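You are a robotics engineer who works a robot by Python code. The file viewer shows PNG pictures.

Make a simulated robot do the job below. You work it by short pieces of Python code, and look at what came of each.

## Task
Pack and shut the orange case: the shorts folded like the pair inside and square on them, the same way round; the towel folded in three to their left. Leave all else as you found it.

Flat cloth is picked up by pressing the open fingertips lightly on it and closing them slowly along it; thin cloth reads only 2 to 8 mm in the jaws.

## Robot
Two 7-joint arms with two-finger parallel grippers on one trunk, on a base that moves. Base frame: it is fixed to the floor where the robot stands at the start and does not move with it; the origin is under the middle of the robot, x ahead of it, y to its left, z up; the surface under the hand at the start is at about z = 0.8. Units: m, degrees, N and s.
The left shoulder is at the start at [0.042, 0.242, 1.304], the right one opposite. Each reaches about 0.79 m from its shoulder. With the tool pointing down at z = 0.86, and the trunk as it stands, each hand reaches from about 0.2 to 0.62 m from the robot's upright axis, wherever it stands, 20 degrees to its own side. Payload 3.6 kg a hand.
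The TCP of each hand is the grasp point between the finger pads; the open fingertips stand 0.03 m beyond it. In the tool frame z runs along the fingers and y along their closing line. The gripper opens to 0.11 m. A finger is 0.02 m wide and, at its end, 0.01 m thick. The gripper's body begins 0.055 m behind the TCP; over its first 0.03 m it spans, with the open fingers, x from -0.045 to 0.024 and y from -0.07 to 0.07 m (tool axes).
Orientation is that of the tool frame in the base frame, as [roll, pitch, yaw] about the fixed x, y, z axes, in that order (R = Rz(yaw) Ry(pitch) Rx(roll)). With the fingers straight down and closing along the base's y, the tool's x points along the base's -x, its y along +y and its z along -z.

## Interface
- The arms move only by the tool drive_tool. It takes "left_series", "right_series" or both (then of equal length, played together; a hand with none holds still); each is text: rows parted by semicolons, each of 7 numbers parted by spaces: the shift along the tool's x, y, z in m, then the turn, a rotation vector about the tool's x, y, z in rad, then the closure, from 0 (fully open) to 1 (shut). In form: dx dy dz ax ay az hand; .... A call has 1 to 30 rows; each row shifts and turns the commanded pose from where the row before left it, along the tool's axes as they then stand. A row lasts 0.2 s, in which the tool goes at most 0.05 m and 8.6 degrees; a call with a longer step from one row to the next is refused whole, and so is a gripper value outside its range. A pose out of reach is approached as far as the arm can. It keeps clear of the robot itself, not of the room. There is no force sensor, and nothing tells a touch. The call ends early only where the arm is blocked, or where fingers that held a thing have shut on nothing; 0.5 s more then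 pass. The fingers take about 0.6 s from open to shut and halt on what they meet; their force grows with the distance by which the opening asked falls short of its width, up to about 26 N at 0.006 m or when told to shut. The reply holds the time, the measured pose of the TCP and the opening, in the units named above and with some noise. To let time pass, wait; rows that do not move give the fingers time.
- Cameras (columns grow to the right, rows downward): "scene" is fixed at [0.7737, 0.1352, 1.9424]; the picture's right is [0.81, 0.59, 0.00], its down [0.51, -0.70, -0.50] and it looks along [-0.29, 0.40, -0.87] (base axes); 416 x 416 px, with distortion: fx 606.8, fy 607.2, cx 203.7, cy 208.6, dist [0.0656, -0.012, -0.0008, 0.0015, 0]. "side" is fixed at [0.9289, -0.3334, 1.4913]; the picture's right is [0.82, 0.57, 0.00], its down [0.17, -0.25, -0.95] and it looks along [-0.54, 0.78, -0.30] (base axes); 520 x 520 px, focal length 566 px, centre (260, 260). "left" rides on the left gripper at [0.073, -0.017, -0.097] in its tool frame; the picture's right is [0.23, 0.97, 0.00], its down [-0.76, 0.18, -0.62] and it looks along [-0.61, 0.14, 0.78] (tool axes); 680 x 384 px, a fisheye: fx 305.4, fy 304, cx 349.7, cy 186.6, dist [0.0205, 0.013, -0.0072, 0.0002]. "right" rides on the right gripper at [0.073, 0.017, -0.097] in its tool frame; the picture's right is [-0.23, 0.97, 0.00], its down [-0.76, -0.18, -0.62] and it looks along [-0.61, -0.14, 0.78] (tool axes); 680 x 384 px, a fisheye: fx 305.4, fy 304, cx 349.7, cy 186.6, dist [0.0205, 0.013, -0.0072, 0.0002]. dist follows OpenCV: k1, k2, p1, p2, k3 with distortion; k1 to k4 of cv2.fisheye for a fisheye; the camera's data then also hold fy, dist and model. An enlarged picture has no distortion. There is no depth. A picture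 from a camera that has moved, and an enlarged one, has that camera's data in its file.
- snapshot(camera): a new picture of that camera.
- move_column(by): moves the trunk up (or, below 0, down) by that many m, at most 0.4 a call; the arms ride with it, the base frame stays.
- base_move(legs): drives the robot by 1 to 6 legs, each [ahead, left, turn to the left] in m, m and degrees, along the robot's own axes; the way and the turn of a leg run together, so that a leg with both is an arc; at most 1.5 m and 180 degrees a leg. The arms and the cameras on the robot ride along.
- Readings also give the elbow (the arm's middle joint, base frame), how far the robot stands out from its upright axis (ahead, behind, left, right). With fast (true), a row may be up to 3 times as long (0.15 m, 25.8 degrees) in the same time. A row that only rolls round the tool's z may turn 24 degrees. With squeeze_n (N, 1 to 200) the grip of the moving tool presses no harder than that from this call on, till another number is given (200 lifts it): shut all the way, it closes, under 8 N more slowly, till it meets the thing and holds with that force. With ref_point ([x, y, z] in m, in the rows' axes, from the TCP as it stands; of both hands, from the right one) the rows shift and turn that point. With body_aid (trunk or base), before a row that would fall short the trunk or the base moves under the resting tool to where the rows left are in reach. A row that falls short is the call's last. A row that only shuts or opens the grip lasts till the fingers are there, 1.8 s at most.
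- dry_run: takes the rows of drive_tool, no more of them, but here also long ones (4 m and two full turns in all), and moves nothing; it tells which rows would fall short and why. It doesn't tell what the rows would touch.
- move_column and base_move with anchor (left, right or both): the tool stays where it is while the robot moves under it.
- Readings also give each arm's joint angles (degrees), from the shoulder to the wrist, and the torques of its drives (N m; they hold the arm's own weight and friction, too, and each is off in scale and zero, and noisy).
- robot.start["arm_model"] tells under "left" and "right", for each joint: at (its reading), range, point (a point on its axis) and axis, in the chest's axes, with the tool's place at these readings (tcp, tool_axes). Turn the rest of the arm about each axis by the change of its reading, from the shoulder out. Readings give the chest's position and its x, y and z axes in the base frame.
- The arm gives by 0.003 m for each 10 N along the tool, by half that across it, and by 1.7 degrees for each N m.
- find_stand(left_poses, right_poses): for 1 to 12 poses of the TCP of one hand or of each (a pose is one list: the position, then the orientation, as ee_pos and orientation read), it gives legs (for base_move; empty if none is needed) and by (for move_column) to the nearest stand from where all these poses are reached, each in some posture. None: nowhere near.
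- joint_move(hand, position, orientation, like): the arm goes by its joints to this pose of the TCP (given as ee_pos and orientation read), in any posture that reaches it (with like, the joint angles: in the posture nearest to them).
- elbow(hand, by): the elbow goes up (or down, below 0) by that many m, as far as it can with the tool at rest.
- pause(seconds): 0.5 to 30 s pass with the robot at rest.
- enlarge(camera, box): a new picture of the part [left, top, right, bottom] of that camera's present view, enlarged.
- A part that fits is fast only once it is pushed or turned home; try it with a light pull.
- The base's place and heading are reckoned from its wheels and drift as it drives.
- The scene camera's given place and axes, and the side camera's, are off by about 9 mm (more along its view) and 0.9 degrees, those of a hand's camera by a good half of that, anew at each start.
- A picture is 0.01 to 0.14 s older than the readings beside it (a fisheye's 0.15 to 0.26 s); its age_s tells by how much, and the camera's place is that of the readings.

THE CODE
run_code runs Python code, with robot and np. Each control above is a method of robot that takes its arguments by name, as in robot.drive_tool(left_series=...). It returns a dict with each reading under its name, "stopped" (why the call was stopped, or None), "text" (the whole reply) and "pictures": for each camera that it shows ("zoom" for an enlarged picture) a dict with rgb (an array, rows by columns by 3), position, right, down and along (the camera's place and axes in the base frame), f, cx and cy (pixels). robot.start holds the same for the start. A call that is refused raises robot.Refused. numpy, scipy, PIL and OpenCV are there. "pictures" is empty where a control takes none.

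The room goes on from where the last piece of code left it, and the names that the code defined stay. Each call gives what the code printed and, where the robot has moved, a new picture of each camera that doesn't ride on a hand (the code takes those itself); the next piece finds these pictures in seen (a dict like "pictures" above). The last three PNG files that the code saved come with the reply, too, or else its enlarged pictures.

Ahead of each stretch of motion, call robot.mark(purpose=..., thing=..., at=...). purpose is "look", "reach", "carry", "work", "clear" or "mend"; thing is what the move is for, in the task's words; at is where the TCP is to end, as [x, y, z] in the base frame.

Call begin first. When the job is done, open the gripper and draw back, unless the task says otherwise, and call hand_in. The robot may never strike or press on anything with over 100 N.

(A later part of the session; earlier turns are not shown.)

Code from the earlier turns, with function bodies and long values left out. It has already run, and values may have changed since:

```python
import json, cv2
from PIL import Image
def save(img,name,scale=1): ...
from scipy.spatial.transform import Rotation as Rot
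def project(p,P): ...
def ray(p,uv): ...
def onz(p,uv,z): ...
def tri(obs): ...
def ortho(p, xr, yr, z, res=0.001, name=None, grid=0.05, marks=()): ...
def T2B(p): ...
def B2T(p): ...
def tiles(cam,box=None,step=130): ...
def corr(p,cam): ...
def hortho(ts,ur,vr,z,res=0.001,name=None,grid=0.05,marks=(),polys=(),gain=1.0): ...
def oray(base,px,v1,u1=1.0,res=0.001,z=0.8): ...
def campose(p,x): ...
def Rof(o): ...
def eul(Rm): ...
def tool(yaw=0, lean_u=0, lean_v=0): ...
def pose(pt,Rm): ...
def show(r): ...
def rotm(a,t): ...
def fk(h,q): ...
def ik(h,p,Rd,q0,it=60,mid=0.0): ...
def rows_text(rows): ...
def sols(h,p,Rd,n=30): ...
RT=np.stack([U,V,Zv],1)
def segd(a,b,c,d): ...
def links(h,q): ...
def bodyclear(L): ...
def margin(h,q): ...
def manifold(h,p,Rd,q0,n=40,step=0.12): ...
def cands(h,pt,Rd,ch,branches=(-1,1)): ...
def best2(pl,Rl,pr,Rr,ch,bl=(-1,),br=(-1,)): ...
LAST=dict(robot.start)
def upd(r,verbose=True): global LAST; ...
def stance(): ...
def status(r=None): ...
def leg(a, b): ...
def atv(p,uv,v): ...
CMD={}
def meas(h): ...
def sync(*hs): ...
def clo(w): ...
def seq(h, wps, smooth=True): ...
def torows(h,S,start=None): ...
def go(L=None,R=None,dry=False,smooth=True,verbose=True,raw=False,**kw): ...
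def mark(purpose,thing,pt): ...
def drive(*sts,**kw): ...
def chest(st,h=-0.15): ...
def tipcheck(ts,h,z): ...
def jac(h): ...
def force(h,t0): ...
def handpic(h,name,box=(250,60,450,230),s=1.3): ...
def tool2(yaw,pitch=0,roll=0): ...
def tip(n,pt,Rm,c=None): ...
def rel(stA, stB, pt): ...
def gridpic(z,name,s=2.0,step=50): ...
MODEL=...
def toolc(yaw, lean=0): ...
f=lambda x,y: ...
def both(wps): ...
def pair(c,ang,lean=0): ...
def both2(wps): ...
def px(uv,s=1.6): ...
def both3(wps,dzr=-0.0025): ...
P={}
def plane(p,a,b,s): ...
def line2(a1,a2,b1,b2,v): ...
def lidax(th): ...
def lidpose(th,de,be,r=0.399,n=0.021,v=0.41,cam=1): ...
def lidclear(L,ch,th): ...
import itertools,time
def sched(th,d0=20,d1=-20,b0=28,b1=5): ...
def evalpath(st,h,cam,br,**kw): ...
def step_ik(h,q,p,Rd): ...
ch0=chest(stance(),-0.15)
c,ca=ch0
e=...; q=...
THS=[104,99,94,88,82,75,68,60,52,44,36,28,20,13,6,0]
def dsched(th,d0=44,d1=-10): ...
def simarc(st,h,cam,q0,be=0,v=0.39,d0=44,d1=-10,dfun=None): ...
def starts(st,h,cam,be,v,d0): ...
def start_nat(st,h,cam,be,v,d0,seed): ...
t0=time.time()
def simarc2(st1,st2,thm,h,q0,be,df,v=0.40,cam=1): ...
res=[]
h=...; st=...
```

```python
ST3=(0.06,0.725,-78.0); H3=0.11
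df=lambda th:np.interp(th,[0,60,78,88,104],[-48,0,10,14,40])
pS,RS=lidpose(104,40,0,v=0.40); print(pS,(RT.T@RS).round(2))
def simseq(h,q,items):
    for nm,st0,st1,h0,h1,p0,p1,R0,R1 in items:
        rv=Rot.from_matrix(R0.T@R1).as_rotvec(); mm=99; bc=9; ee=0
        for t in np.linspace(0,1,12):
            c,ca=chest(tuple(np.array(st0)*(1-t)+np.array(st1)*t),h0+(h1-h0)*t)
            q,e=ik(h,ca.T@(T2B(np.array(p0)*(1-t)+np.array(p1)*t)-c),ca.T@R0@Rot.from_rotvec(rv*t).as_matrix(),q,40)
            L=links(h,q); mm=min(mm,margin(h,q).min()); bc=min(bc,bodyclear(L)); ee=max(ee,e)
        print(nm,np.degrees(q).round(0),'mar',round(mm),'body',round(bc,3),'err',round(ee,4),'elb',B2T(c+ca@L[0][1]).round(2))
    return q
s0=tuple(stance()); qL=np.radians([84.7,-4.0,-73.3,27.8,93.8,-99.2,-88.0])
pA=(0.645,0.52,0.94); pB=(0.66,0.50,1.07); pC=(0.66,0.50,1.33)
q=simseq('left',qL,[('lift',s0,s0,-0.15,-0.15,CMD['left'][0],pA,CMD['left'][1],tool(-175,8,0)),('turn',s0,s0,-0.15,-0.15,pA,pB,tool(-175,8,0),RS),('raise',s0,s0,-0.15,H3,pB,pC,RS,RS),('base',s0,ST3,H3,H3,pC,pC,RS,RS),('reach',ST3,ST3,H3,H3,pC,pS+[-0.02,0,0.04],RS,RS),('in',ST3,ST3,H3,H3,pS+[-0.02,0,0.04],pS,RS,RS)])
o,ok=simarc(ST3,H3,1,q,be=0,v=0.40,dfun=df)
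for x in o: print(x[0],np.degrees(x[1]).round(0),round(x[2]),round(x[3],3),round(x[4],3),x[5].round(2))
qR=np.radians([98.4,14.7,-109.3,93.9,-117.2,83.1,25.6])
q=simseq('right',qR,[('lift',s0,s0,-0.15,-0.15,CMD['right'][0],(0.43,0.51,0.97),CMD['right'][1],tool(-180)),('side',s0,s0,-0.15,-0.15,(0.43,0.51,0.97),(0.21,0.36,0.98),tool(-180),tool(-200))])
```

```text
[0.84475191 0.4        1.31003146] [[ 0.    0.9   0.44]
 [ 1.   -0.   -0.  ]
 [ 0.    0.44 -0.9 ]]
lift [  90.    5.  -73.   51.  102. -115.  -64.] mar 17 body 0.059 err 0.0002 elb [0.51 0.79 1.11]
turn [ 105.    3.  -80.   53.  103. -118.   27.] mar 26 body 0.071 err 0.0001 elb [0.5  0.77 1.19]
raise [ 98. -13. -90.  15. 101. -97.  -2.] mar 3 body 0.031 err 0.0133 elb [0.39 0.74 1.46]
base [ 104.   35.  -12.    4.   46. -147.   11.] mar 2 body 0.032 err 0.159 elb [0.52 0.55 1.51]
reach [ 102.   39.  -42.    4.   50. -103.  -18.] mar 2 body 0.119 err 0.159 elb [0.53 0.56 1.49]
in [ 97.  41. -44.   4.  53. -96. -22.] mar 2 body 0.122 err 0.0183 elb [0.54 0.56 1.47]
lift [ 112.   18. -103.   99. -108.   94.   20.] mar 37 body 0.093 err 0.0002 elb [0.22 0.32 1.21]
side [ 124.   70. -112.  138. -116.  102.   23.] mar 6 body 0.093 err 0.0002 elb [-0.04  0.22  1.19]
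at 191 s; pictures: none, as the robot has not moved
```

```python
pA=(0.635,0.535,0.95); pB=(0.59,0.57,1.05); pC=(0.59,0.57,1.31)
q=simseq('left',qL,[('lift',s0,s0,-0.15,-0.15,CMD['left'][0],pA,CMD['left'][1],tool(-172,8,0)),('turn',s0,s0,-0.15,-0.15,pA,pB,tool(-172,8,0),RS),('raise',s0,s0,-0.15,H3,pB,pC,RS,RS),('base',s0,ST3,H3,H3,pC,pC,RS,RS),('reach',ST3,ST3,H3,H3,pC,pS+[-0.02,0,0.04],RS,RS),('in',ST3,ST3,H3,H3,pS+[-0.02,0,0.04],pS,RS,RS)])
o,ok=simarc(ST3,H3,1,q,be=0,v=0.40,dfun=df)
for x in o: print(x[0],np.degrees(x[1]).round(0),round(x[2]),round(x[3],3),round(x[4],3),x[5].round(2))
q=simseq('right',qR,[('lift',s0,s0,-0.15,-0.15,CMD['right'][0],(0.425,0.50,0.97),CMD['right'][1],tool(-180)),('side',s0,s0,-0.15,-0.15,(0.425,0.50,0.97),(0.30,0.27,1.0),tool(-180),tool(-200))])
print(LAST['chest position'] if 'chest position' in LAST else [k for k in LAST.keys()])
print(chest(s0,-0.15)[0], chest(ST3,H3)[0])
```

```text
lift [  90.   10.  -73.   60.  106. -118.  -55.] mar 17 body 0.059 err 0.0002 elb [0.52 0.81 1.11]
turn [ 110.   20.  -90.   91.  115. -121.   51.] mar 33 body 0.088 err 0.0002 elb [0.54 0.86 1.2 ]
raise [  97.   13.  -89.   72.  108. -115.   35.] mar 36 body 0.092 err 0.0002 elb [0.47 0.86 1.45]
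base [ 118.   98. -101.  135.  138. -152.   82.] mar 9 body 0.092 err 0.0002 elb [0.6  0.83 1.4 ]
reach [ 111.   60. -106.   45.  106. -105.    5.] mar 9 body 0.135 err 0.0002 elb [0.59 0.64 1.47]
in [ 105.   58. -105.   38.  104.  -96.   -2.] mar 36 body 0.135 err 0.0002 elb [0.58 0.63 1.46]
104 [ 105.   58. -105.   38.  104.  -96.   -2.] 36 0.135 0.163 [0.58 0.63 1.46]
99 [ 108.   62. -105.   49.  108. -104.    7.] 42 0.136 0.166 [0.59 0.65 1.46]
94 [ 110.   64. -105.   58.  113. -110.   15.] 42 0.137 0.169 [0.59 0.66 1.47]
88 [ 113.   66. -106.   66.  119. -116.   24.] 41 0.137 0.163 [0.6  0.67 1.47]
82 [ 115.   68. -108.   81.  119. -119.   37.] 39 0.138 0.143 [0.6  0.69 1.47]
75 [ 117.   68. -111.   93.  118. -121.   51.] 36 0.138 0.139 [0.6  0.69 1.47]
68 [ 117.   66. -114.  103.  119. -123.   64.] 33 0.137 0.144 [0.6  0.68 1.47]
60 [ 116.   61. -117.  111.  119. -123.   77.] 30 0.135 0.16 [0.59 0.65 1.48]
52 [ 114.   54. -120.  116.  118. -122.   88.] 27 0.132 0.169 [0.57 0.62 1.48]
44 [ 110.   46. -122.  118.  116. -119.   97.] 25 0.127 0.171 [0.55 0.58 1.48]
36 [ 104.   38. -123.  117.  113. -117.  106.] 24 0.121 0.171 [0.52 0.54 1.46]
28 [  97.   30. -125.  113.  110. -115.  112.] 22 0.115 0.171 [0.49 0.51 1.44]
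20 [  90.   22. -126.  106.  107. -113.  115.] 21 0.106 0.169 [0.46 0.49 1.4 ]
13 [  83.   17. -127.   99.  103. -112.  116.] 20 0.098 0.168 [0.43 0.48 1.36]
6 [  76.   12. -128.   90.   99. -110.  115.] 19 0.088 0.166 [0.41 0.48 1.32]
0 [  69.    9. -129.   80.   94. -107.  112.] 18 0.078 0.165 [0.38 0.48 1.29]
lift [ 113.   20. -104.  100. -108.   94.   20.] mar 37 body 0.095 err 0.0002 elb [0.21 0.31 1.21]
side [ 124.   59. -113.  108. -111.  101.    4.] mar 33 body 0.095 err 0.0002 elb [0.02 0.22 1.21]
[-0.0713, 0.7476, 1.1543]
[-0.07129302  0.74849137  1.1555    ] [-0.10839533  0.71935767  1.4155    ]
at 191 s; pictures: none, as the robot has not moved
```

```python
pA=(0.645,0.52,0.95); pB=(0.63,0.525,1.04); pC=(0.63,0.525,1.30)
q=simseq('left',qL,[('lift',s0,s0,-0.15,-0.15,CMD['left'][0],pA,CMD['left'][1],tool(-172,8,0)),('turn',s0,s0,-0.15,-0.15,pA,pB,tool(-172,8,0),RS),('raise',s0,s0,-0.15,H3,pB,pC,RS,RS),('base',s0,ST3,H3,H3,pC,pC,RS,RS),('reach',ST3,ST3,H3,H3,pC,pS+[-0.02,0,0.04],RS,RS)])
cg=clo(0.05)
Lw=[(1,CMD['left'][0]+[0,0,0.012],None,None),(3,(0.648,0.516,0.925),tool(-172,7,0),None),(10,pB,RS,cg)]
Rw=[(1,CMD['right'][0]+[0,0,0.012],None,None),(4,(0.43,0.505,0.975),tool(-180),None),(9,(0.30,0.27,1.0),tool(-200),None)]
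r=go(L=Lw,R=Rw,dry=True)
```

```text
lift [  91.    6.  -73.   51.  104. -116.  -60.] mar 17 body 0.059 err 0.0002 elb [0.51 0.79 1.11]
turn [ 104.   11.  -84.   72.  106. -120.   39.] mar 29 body 0.08 err 0.0001 elb [0.53 0.81 1.17]
raise [  93.   -0.  -84.   43.   97. -108.   17.] mar 23 body 0.07 err 0.0 elb [0.44 0.79 1.44]
base [ 103.   92.  -92.  122.  121. -136.   64.] mar 22 body 0.07 err 0.0001 elb [0.61 0.8  1.42]
reach [ 102.   60.  -86.   45.   98. -111.    6.] mar 22 body 0.136 err 0.0001 elb [0.59 0.64 1.45]
DRY 14 rows, max step {'left': (np.float64(0.023), np.float64(8.4)), 'right': (np.float64(0.03), np.float64(2.2))} every row is in reach
at 191 s; pictures: scene, side
```

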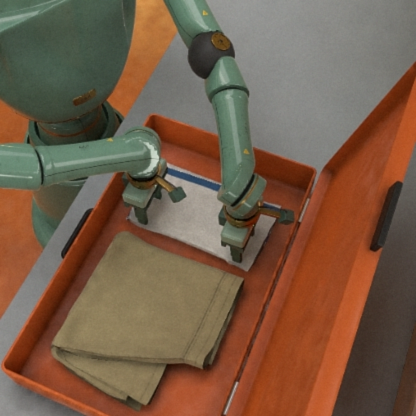

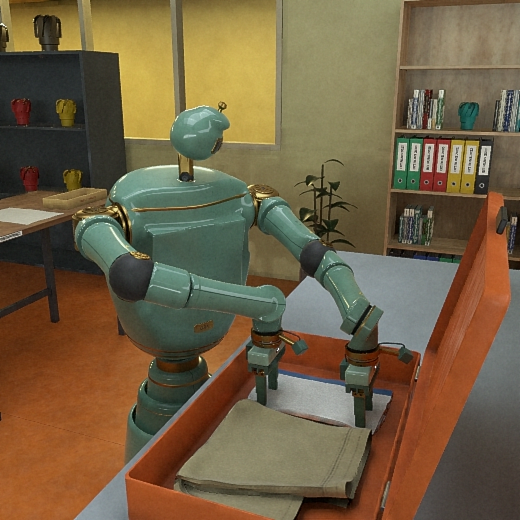

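```python
mark('clear','towel',pB)
r=go(L=Lw,R=Rw)
ts=tiles('scene',[30,110,330,416],100)
hortho(ts,(0.30,0.78),(0.04,0.76),0.815,0.0007,'a.png',polys=[MODEL])
z=handpic('left','b.png',(100,0,600,384),1.3)
zs=robot.enlarge(camera='side',box=[150,330,430,520])['pictures']['zoom']; save(zs['rgb'],'c.png',1.8)
```

```text
t 194.7 stopped None stance [  0.047   0.777 -30.5  ] chest [-0.0705, 0.7473, 1.1545] pitch 10.3 out [0.67, 0.32, 0.34, 0.57]
  left [0.6296 0.5257 1.0402] z [ 0.44  0.   -0.9 ] x [-0.  1.  0.] w 0.0517 q [104.1, 11.3, -84.4, 72.5, 106.5, -120.3, 39.9] elb [0.53 0.81 1.18]
  right [0.3003 0.2716 1.0005] z [-0.  0. -1.] x [ 0.94 -0.34 -0.  ] w 0.0582 q [122.8, 59.4, -111.2, 108.7, -111.5, 102.4, 4.1] elb [0.02 0.22 1.21]
  err left [-0.0004  0.0007  0.0002] 0.2 tq [17.95, 0.59, 5.55, -0.69, -0.62, -0.25, -0.02]
  err right [0.0003 0.0016 0.0005] 0.3 tq [12.75, -2.43, 6.17, -1.05, 0.15, -0.13, 0.28]
at 195 s; pictures: scene, side, a.png, b.png, c.png
```

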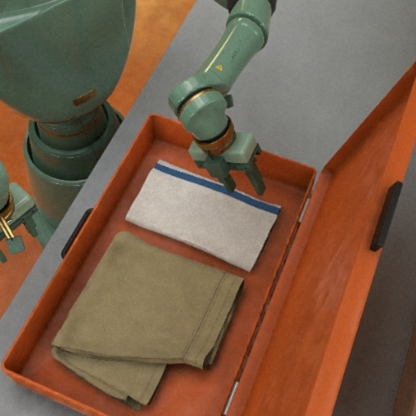

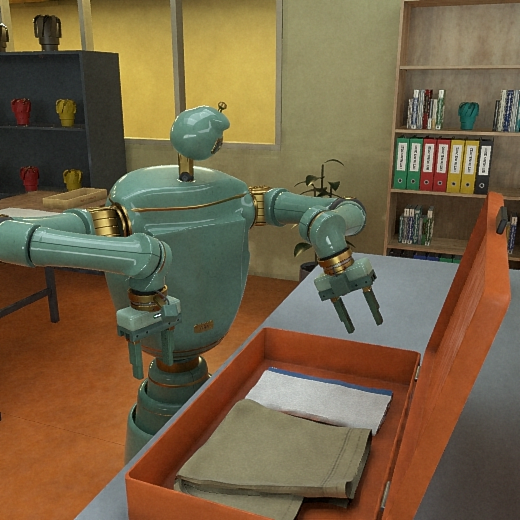

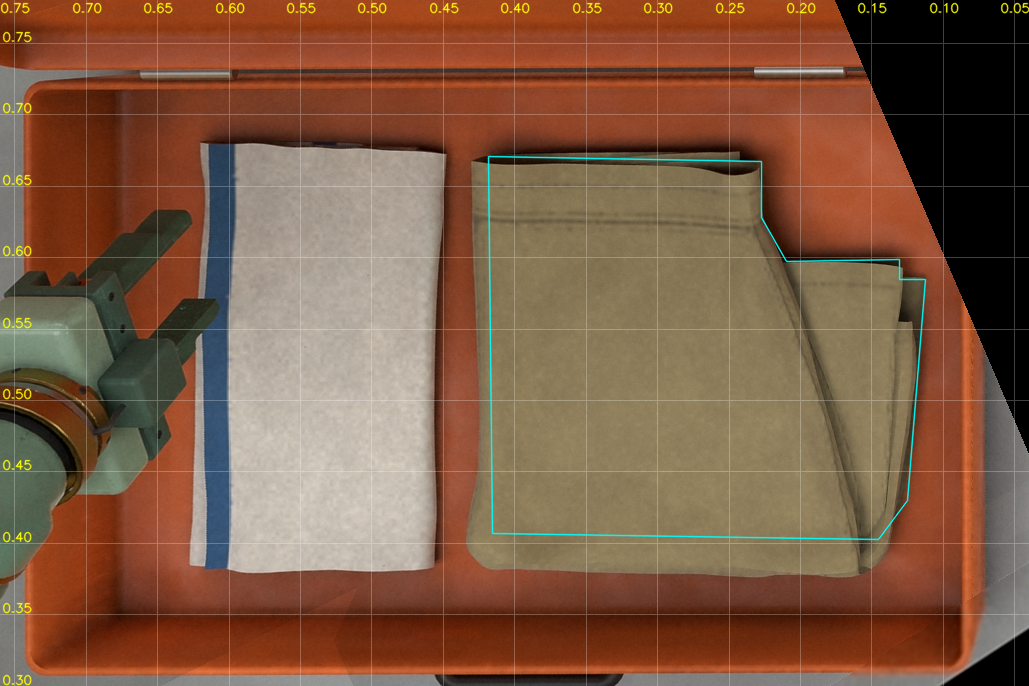

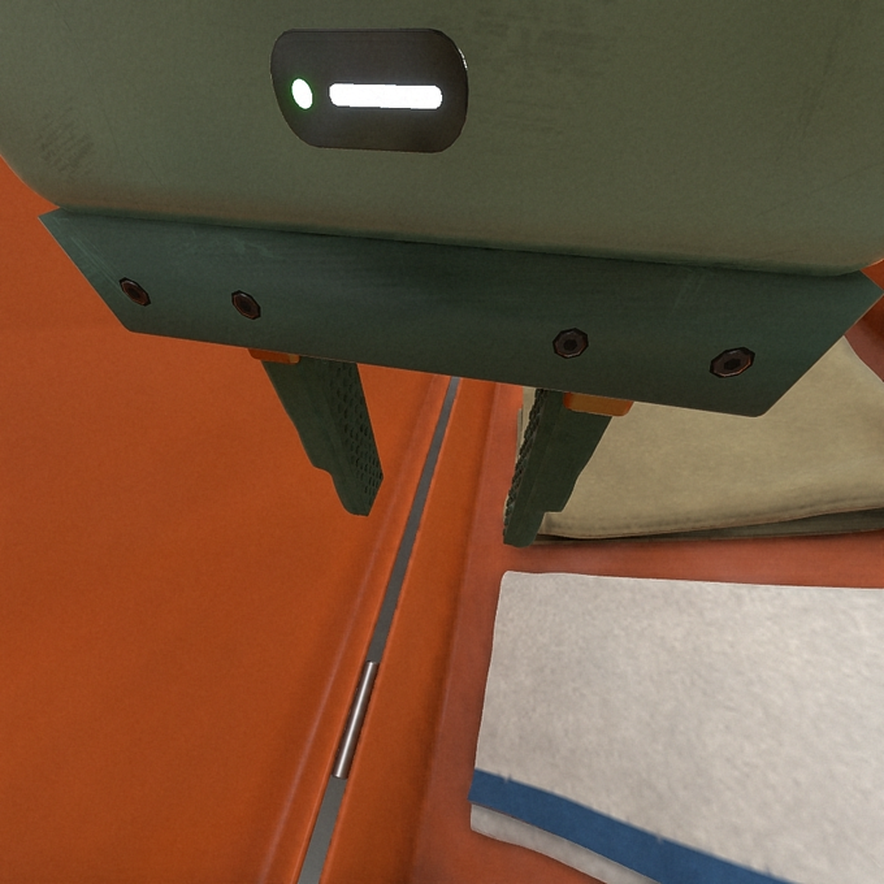

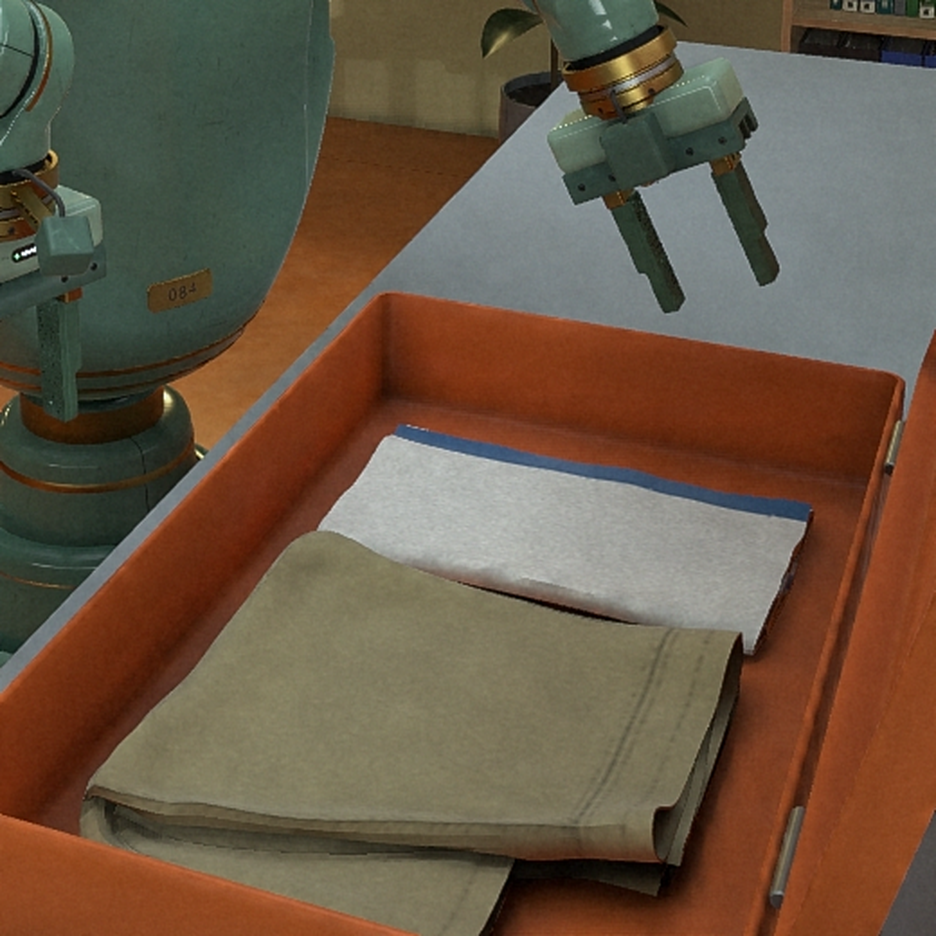

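```python
mark('reach','lid of the orange case',pC)
r=upd(robot.move_column(by=0.26)); sync(); print(r['stopped'], r['text'][:300])
```

```text
t 198.5 stopped None stance [  0.047   0.777 -30.5  ] chest [-0.1246, 0.7639, 1.4143] pitch 1.2 out [0.67, 0.32, 0.3, 0.54]
  left [0.6299 0.5262 1.2994] z [ 0.44 -0.   -0.9 ] x [-0.  1. -0.] w 0.0517 q [90.0, 1.7, -73.1, 49.5, 91.6, -116.8, 22.3] elb [0.45 0.8  1.42]
  right [0.3015 0.2712 1.2605] z [ 0. -0. -1.] x [ 0.94 -0.34  0.  ] w 0.0582 q [102.8, 52.5, -99.8, 93.9, -117.8, 108.1, -4.5] elb [0.01 0.25 1.45]
None time: 198.5
left_ee_pos: [0.492, 0.657, 1.2994]
left_orientation: [153.9, 0.1, 103.4]
left_grip_width: 0.0517
left_joint angles: [90.0, 1.7, -73.1, 49.5, 91.6, -116.8, 22.3]
left_joint torques: [19.87, -0.18, 4.05, 0.76, -0.5, -0.2, 0.01]
left_elbow: [0.2578, 0.879, 1.417]
right_ee_pos: [0.231, 0.33
at 199 s; pictures: scene, side
```

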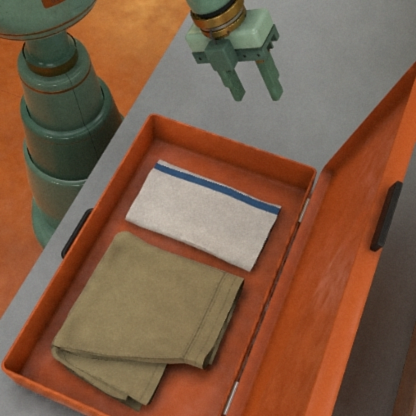

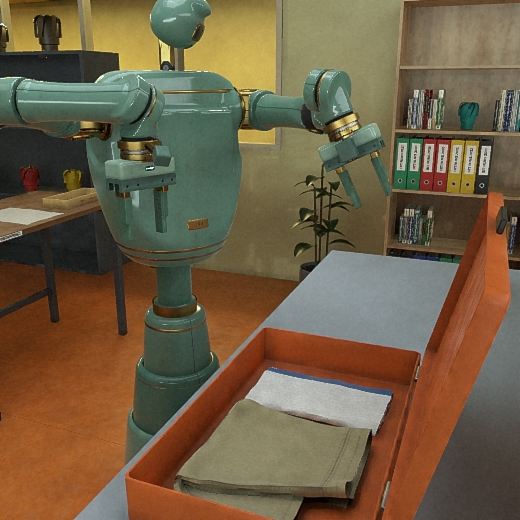

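```python
r=drive((0.062,0.72,-78.0),anchor='left'); print(r['stopped'])
print(r['text'][:1500])
```

```text
t 205.9 stopped None stance [ 6.30e-02  7.16e-01 -7.78e+01] chest [-0.1015, 0.7067, 1.4152] pitch 1.2 out [0.58, 0.31, 0.62, 0.54]
  left [0.6301 0.5302 1.3002] z [ 0.44  0.   -0.9 ] x [-0.01  1.   -0.  ] w 0.0517 q [90.2, 94.5, -77.6, 125.2, 121.9, -135.7, 64.1] elb [0.61 0.81 1.42]
  right [-0.1345  0.1892  1.2613] z [-0. -0. -1.] x [ 0.39 -0.92  0.  ] w 0.0582 q [102.8, 52.5, -99.8, 93.9, -117.8, 108.0, -4.4] elb [-0.35  0.39  1.45]
None
time: 205.9
left_ee_pos: [0.4912, 0.6609, 1.3002]
left_orientation: [154.0, 0.1, 103.6]
left_grip_width: 0.0517
left_joint angles: [90.2, 94.5, -77.6, 125.2, 121.9, -135.7, 64.1]
left_joint torques: [5.69, 1.35, 5.66, -0.88, -0.56, -0.3, 0.02]
left_elbow: [0.4078, 0.9271, 1.421]
right_ee_pos: [-0.1744, 0.1532, 1.2613]
right_orientation: [179.8, -0.1, -53.6]
right_grip_width: 0.0582
right_joint angles: [102.8, 52.5, -99.8, 93.9, -117.8, 108.0, -4.4]
right_joint torques: [14.84, -0.68, 6.33, -0.63, 0.15, -0.14, 0.23]
right_elbow: [-0.4271, 0.2959, 1.453]
trunk travel left (down, up): [-0.529, 0.234]
robot x, y, heading: [-0.1034, 0.7116, -64.5]
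stands out: [0.58, 0.31, 0.62, 0.54]
chest position: [-0.1015, 0.7067, 1.4152]
chest axes: [[0.4347, -0.9003, -0.0201], [0.9005, 0.4348, -0.0001], [0.0089, -0.0181, 0.9998]]
at 206 s; pictures: scene, side
```

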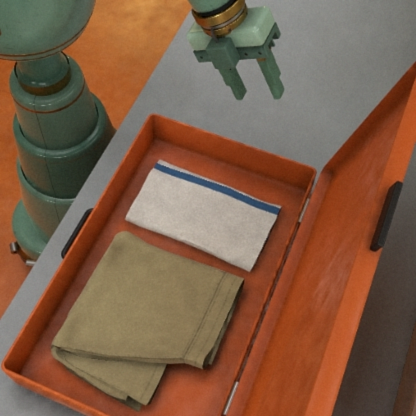

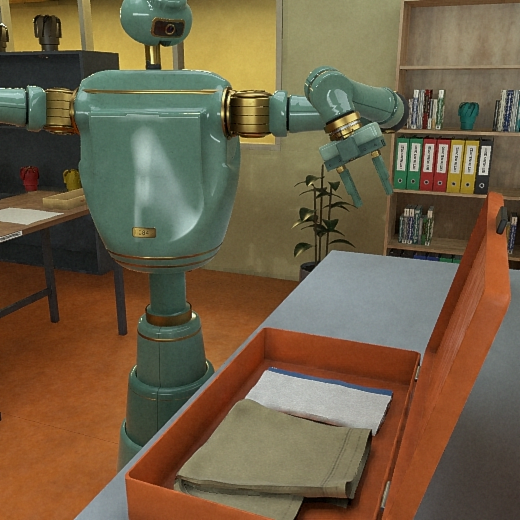

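```python
zs=robot.enlarge(camera='side',box=[320,140,410,230])['pictures']['zoom']; save(zs['rgb'],'c.png',1.8)
zc=robot.enlarge(camera='scene',box=[210,35,290,115])['pictures']['zoom']; save(zc['rgb'],'a.png',2.2)
def overlay(z,cam,pts,name,s):
    p=corr(z,cam); img=cv2.resize(z['rgb'],None,fx=s,fy=s,interpolation=cv2.INTER_CUBIC)
    for X in pts:
        uv=project(p,T2B(np.array(X,float))[None,None,:])[0,0]; cv2.drawMarker(img,(int(round((uv[0]+0.5)*s-0.5)),int(round((uv[1]+0.5)*s-0.5))),(255,0,255),cv2.MARKER_CROSS,10,1)
    Image.fromarray(img).save(name)
def tipcorners(h):
    p,Rm=meas(h); Rt=RT.T@Rm; w=LAST[h+'_grip_width']
    return [p+Rt@np.array([sx*0.009,sy*w/2,0.03]) for sy in(1,-1) for sx in (1,-1)]
tc=tipcorners('left'); print(np.round(tc,4))
overlay(zs,'side',tc,'c.png',1.8); overlay(zc,'scene',tc,'a.png',2.2)
z=robot.snapshot(camera='left')['pictures']['left']; save(z['rgb'][::-1,::-1].copy(),'b.png',1.4)
```

```text
[[0.6664 0.5393 1.2846]
 [0.6665 0.5213 1.2846]
 [0.6199 0.5391 1.2619]
 [0.62   0.5211 1.2619]]
at 206 s; pictures: c.png, a.png, b.png
```

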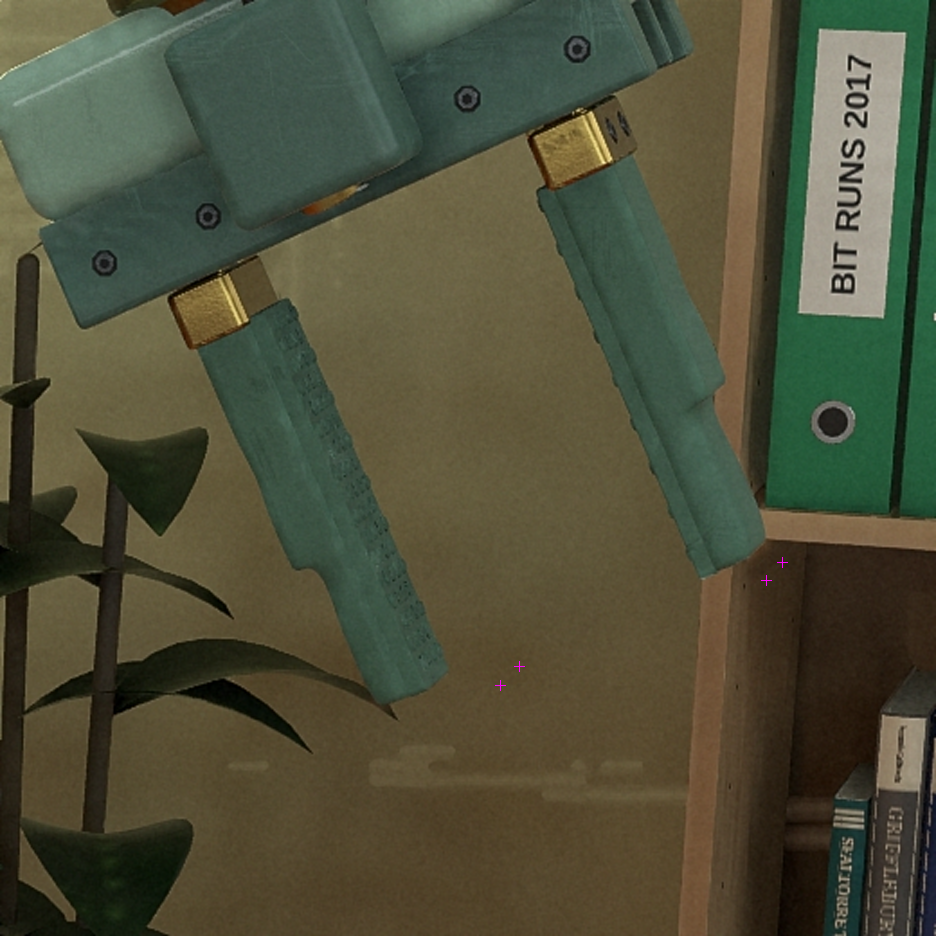

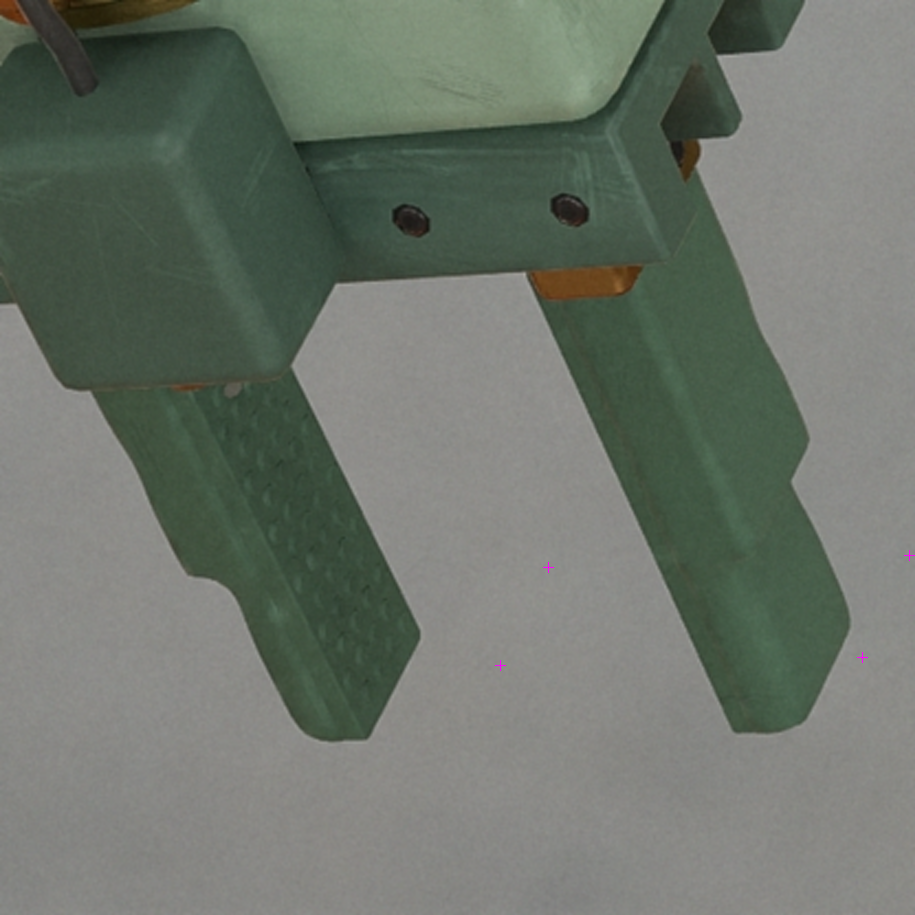

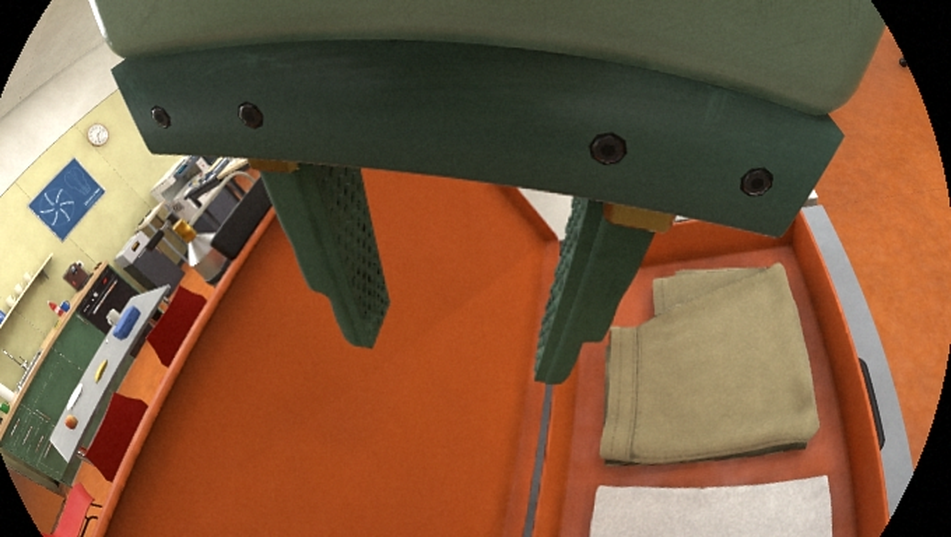

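```python
S=corr(zs,'side'); C=corr(zc,'scene')
def unp(uv,s): return ((uv[0]+0.5)/s-0.5,(uv[1]+0.5)/s-0.5)
offs=[]
for nm,a,b,k in [('near finger, right corner',(429,692),(368,739),3),('near finger, left corner',(449,671),(421,635),2),('far finger, right corner',(701,579),(734,732),1)]:
    X,e=tri([(S,unp(a,1.8)),(C,unp(b,2.2))]); X=B2T(X); offs.append(tc[k]-X); print(nm,X.round(4),np.round(e,4),(tc[k]-X).round(4))
OFF=np.mean(offs,0); print(OFF.round(4))
# hinge barrels in both cameras
zs2=robot.enlarge(camera='side',box=[360,350,440,520])['pictures']['zoom']; save(zs2['rgb'],'c.png',1.8)
zc2=robot.enlarge(camera='scene',box=[200,180,330,416])['pictures']['zoom']; save(zc2['rgb'],'a.png',2.2)
```

```text
near finger, right corner [0.6102 0.5015 1.2639] [0.0008 0.0008] [ 0.0098  0.0195 -0.002 ]
near finger, left corner [0.6101 0.5202 1.264 ] [0.0006 0.0006] [ 0.0099  0.0189 -0.0021]
far finger, right corner [0.6574 0.501  1.2879] [0.0008 0.0008] [ 0.0091  0.0203 -0.0033]
[ 0.0096  0.0196 -0.0025]
at 206 s; pictures: c.png, a.png
```

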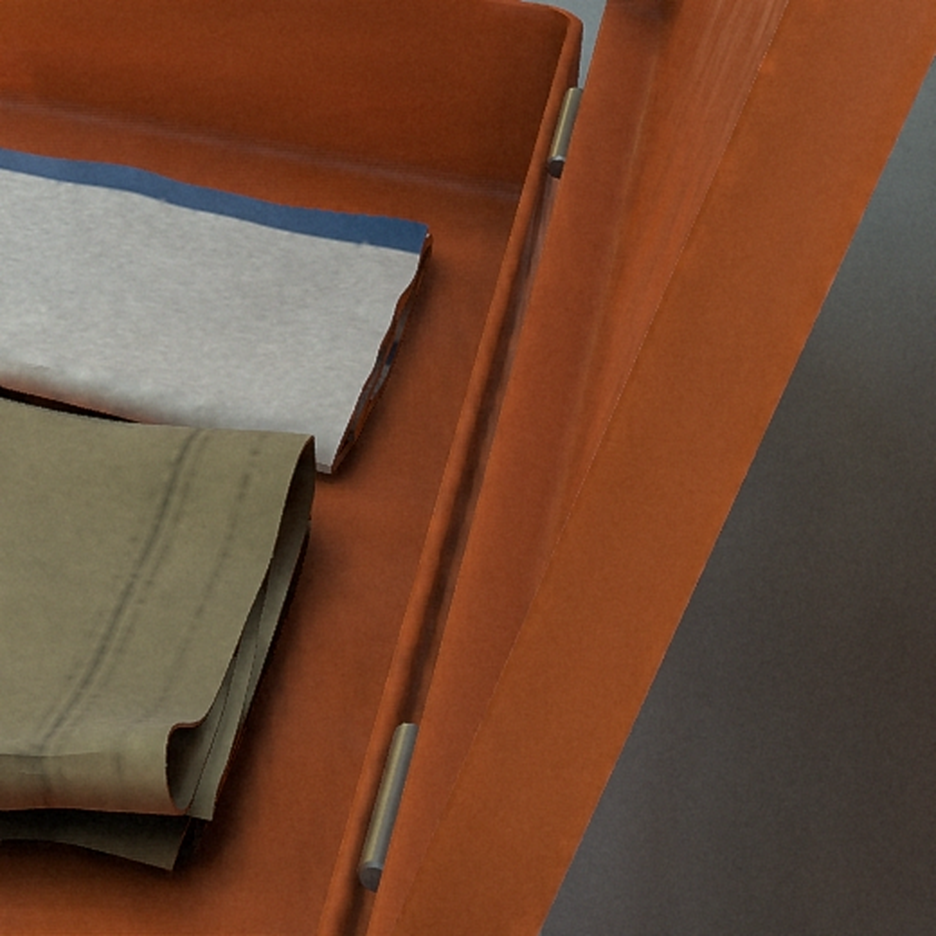

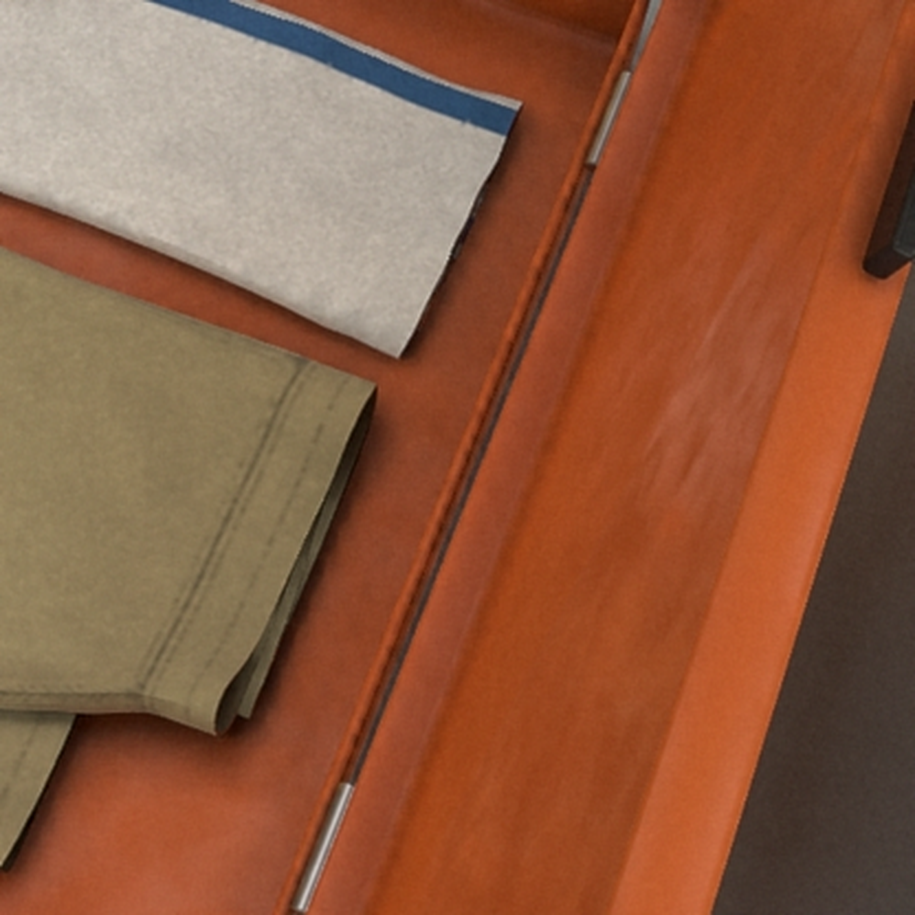

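```python
S=corr(zs2,'side'); C=corr(zc2,'scene'); Hs=[]
for a,b in [((573,95),(625,75)),((556,167),(591,166)),((406,731),(346,788)),((371,877),(298,911))]:
    X,e=tri([(S,unp(a,1.8)),(C,unp(b,2.2))]); X=B2T(X); Hs.append(X); print(X.round(4),np.round(e,4))
Hf=np.mean(Hs,0); print('hinge',Hf.round(4))
for k,X in P.items():
    d=X-Hf; print(k,'radius',round(np.hypot(d[0],d[2]),4),'angle',round(np.degrees(np.arctan2(d[2],-d[0])),2))
zs3=robot.enlarge(camera='side',box=[110,400,220,510])['pictures']['zoom']; save(zs3['rgb'],'c.png',1.6)
zc3=robot.enlarge(camera='scene',box=[40,190,130,280])['pictures']['zoom']; save(zc3['rgb'],'a.png',2.0)
C3=corr(zc3,'scene')
```

```text
[0.7319 0.6071 0.8988] [0.0004 0.0004]
[0.7329 0.5499 0.8975] [0.0003 0.0003]
[0.7345 0.2087 0.902 ] [0.0006 0.0006]
[0.7349 0.1526 0.8986] [0.0008 0.0008]
hinge [0.7336 0.3796 0.8992]
R top in radius 0.4158 angle 106.15
R top out radius 0.4161 angle 107.23
R bot in radius 0.3941 angle 106.31
R bot out radius 0.3942 angle 107.51
L top in radius 0.4146 angle 106.07
L top out radius 0.4158 angle 107.15
L bot in radius 0.3953 angle 106.08
at 206 s; pictures: c.png, a.png
```

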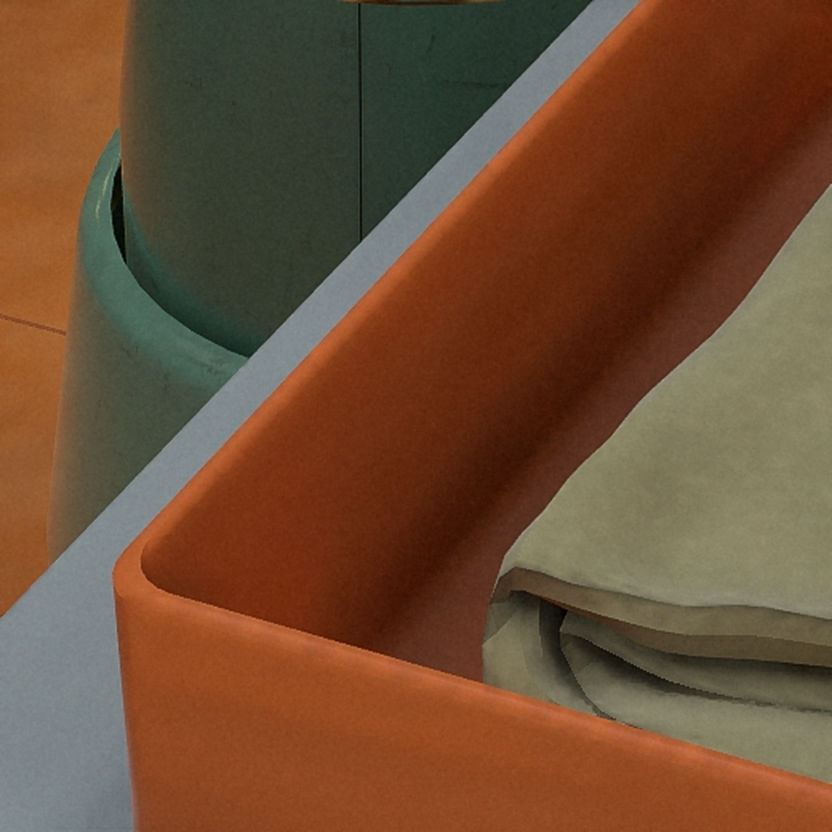

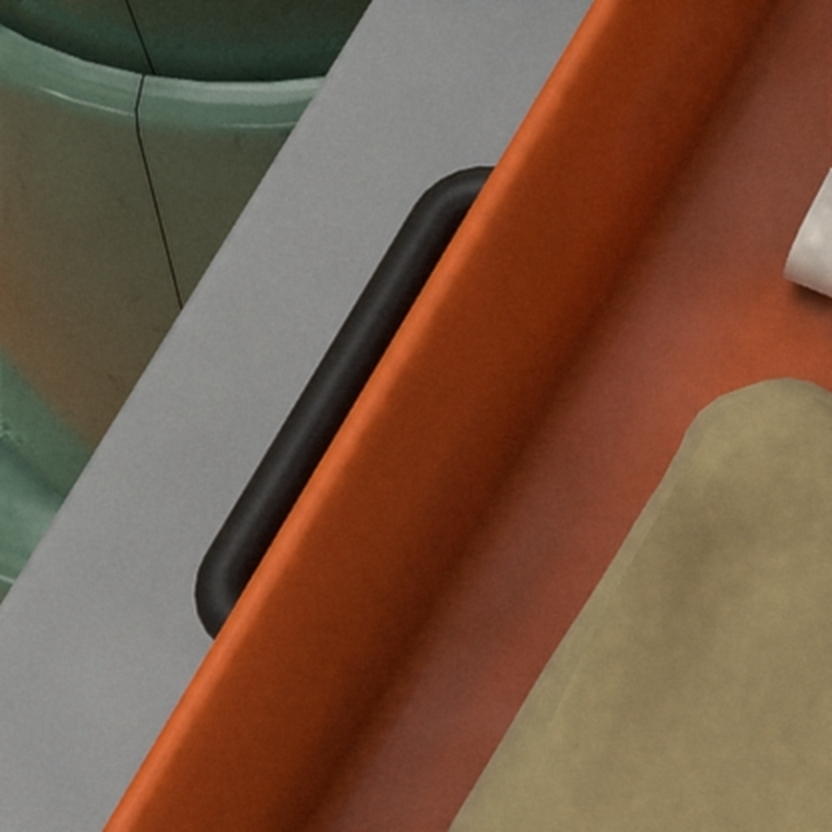

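```python
print('front rim',B2T(onz(C3,unp((402,325),2.0),0.897)).round(4))
HG=np.array([Hf[0]+OFF[0],0,Hf[2]+OFF[2]]); TH0=103.85; VT=0.41
K1=np.array([0.4155,0.0255]); K2=np.array([0.4155,0.0165])
def fromC(th,de,Crn,g):
    p,Rm=lidpose(th,de,0,r=Crn[0],n=Crn[1],v=VT); return p,Rm,clo(g)
def zy(de): d=np.radians(de); return np.array([-np.cos(d),np.sin(d)]),np.array([np.sin(d),np.cos(d)])
def farpose(th,de,e,g,gap=0.0):
    z,y=zy(de); To=K1+e*z+gap*y; return fromC(th,de,To-g/2*y,g)
def nearpose(th,de,ri,g=None,gap=0.0,ntop=0.041):
    z,y=zy(de)
    Ti=np.array([ri,0.0155]) if de>=0 else K2+(K2[0]-ri)/np.cos(np.radians(de))*z-[0,0.001*max(0,1+de/10)]
    Ti=Ti-gap*y
    if g is None: g=(ntop-Ti[1])/y[1]
    return fromC(th,de,Ti+g/2*y,g)
p1,R1,c1=farpose(TH0,40,0.019,0.052,gap=0.008); p0,_,_=farpose(TH0,40,-0.028,0.052,gap=0.008)
print(p0.round(3),p1.round(3))
mid=np.array([0.76,0.445,p0[2]+0.004])
Lw=[(5,mid,R1,c1),(3,p0,R1,c1),(4,p1,R1,c1)]
r=go(L=Lw,dry=True)
if 'every row' in r['text']:
    mark('reach','lid of the orange case',p1)
    r=go(L=Lw)
    zs=robot.enlarge(camera='side',box=[450,165,520,245])['pictures']['zoom']; save(zs['rgb'],'c.png',1.7)
    zc=robot.enlarge(camera='scene',box=[335,165,415,255])['pictures']['zoom']; save(zc['rgb'],'a.png',1.8)
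    z=handpic('left','b.png',(230,0,470,230),1.3)
```

```text
front rim [0.3432 0.3772 0.897 ]
[0.826 0.41  1.338] [0.846 0.41  1.296]
DRY 12 rows, max step {'left': (np.float64(0.032), np.float64(0.1))} every row is in reach
t 208.7 stopped None stance [ 6.30e-02  7.16e-01 -7.78e+01] chest [-0.1013, 0.7067, 1.4152] pitch 1.2 out [0.58, 0.31, 0.75, 0.54]
  left [0.8468 0.4097 1.2955] z [ 0.44  0.   -0.9 ] x [0. 1. 0.] w 0.0517 q [86.9, 64.0, -68.8, 49.4, 88.6, -107.7, 3.4] elb [0.6  0.64 1.41]
  right [-0.1343  0.1892  1.2613] z [-0. -0. -1.] x [ 0.39 -0.92  0.  ] w 0.0582 q [102.8, 52.5, -99.8, 93.9, -117.8, 108.0, -4.4] elb [-0.35  0.39  1.45]
  err left [ 0.0004 -0.0003 -0.0005] 0.1 tq [12.9, 2.55, 3.93, 1.44, -0.5, 0.06, 0.03]
at 209 s; pictures: scene, side, c.png, a.png, b.png
```

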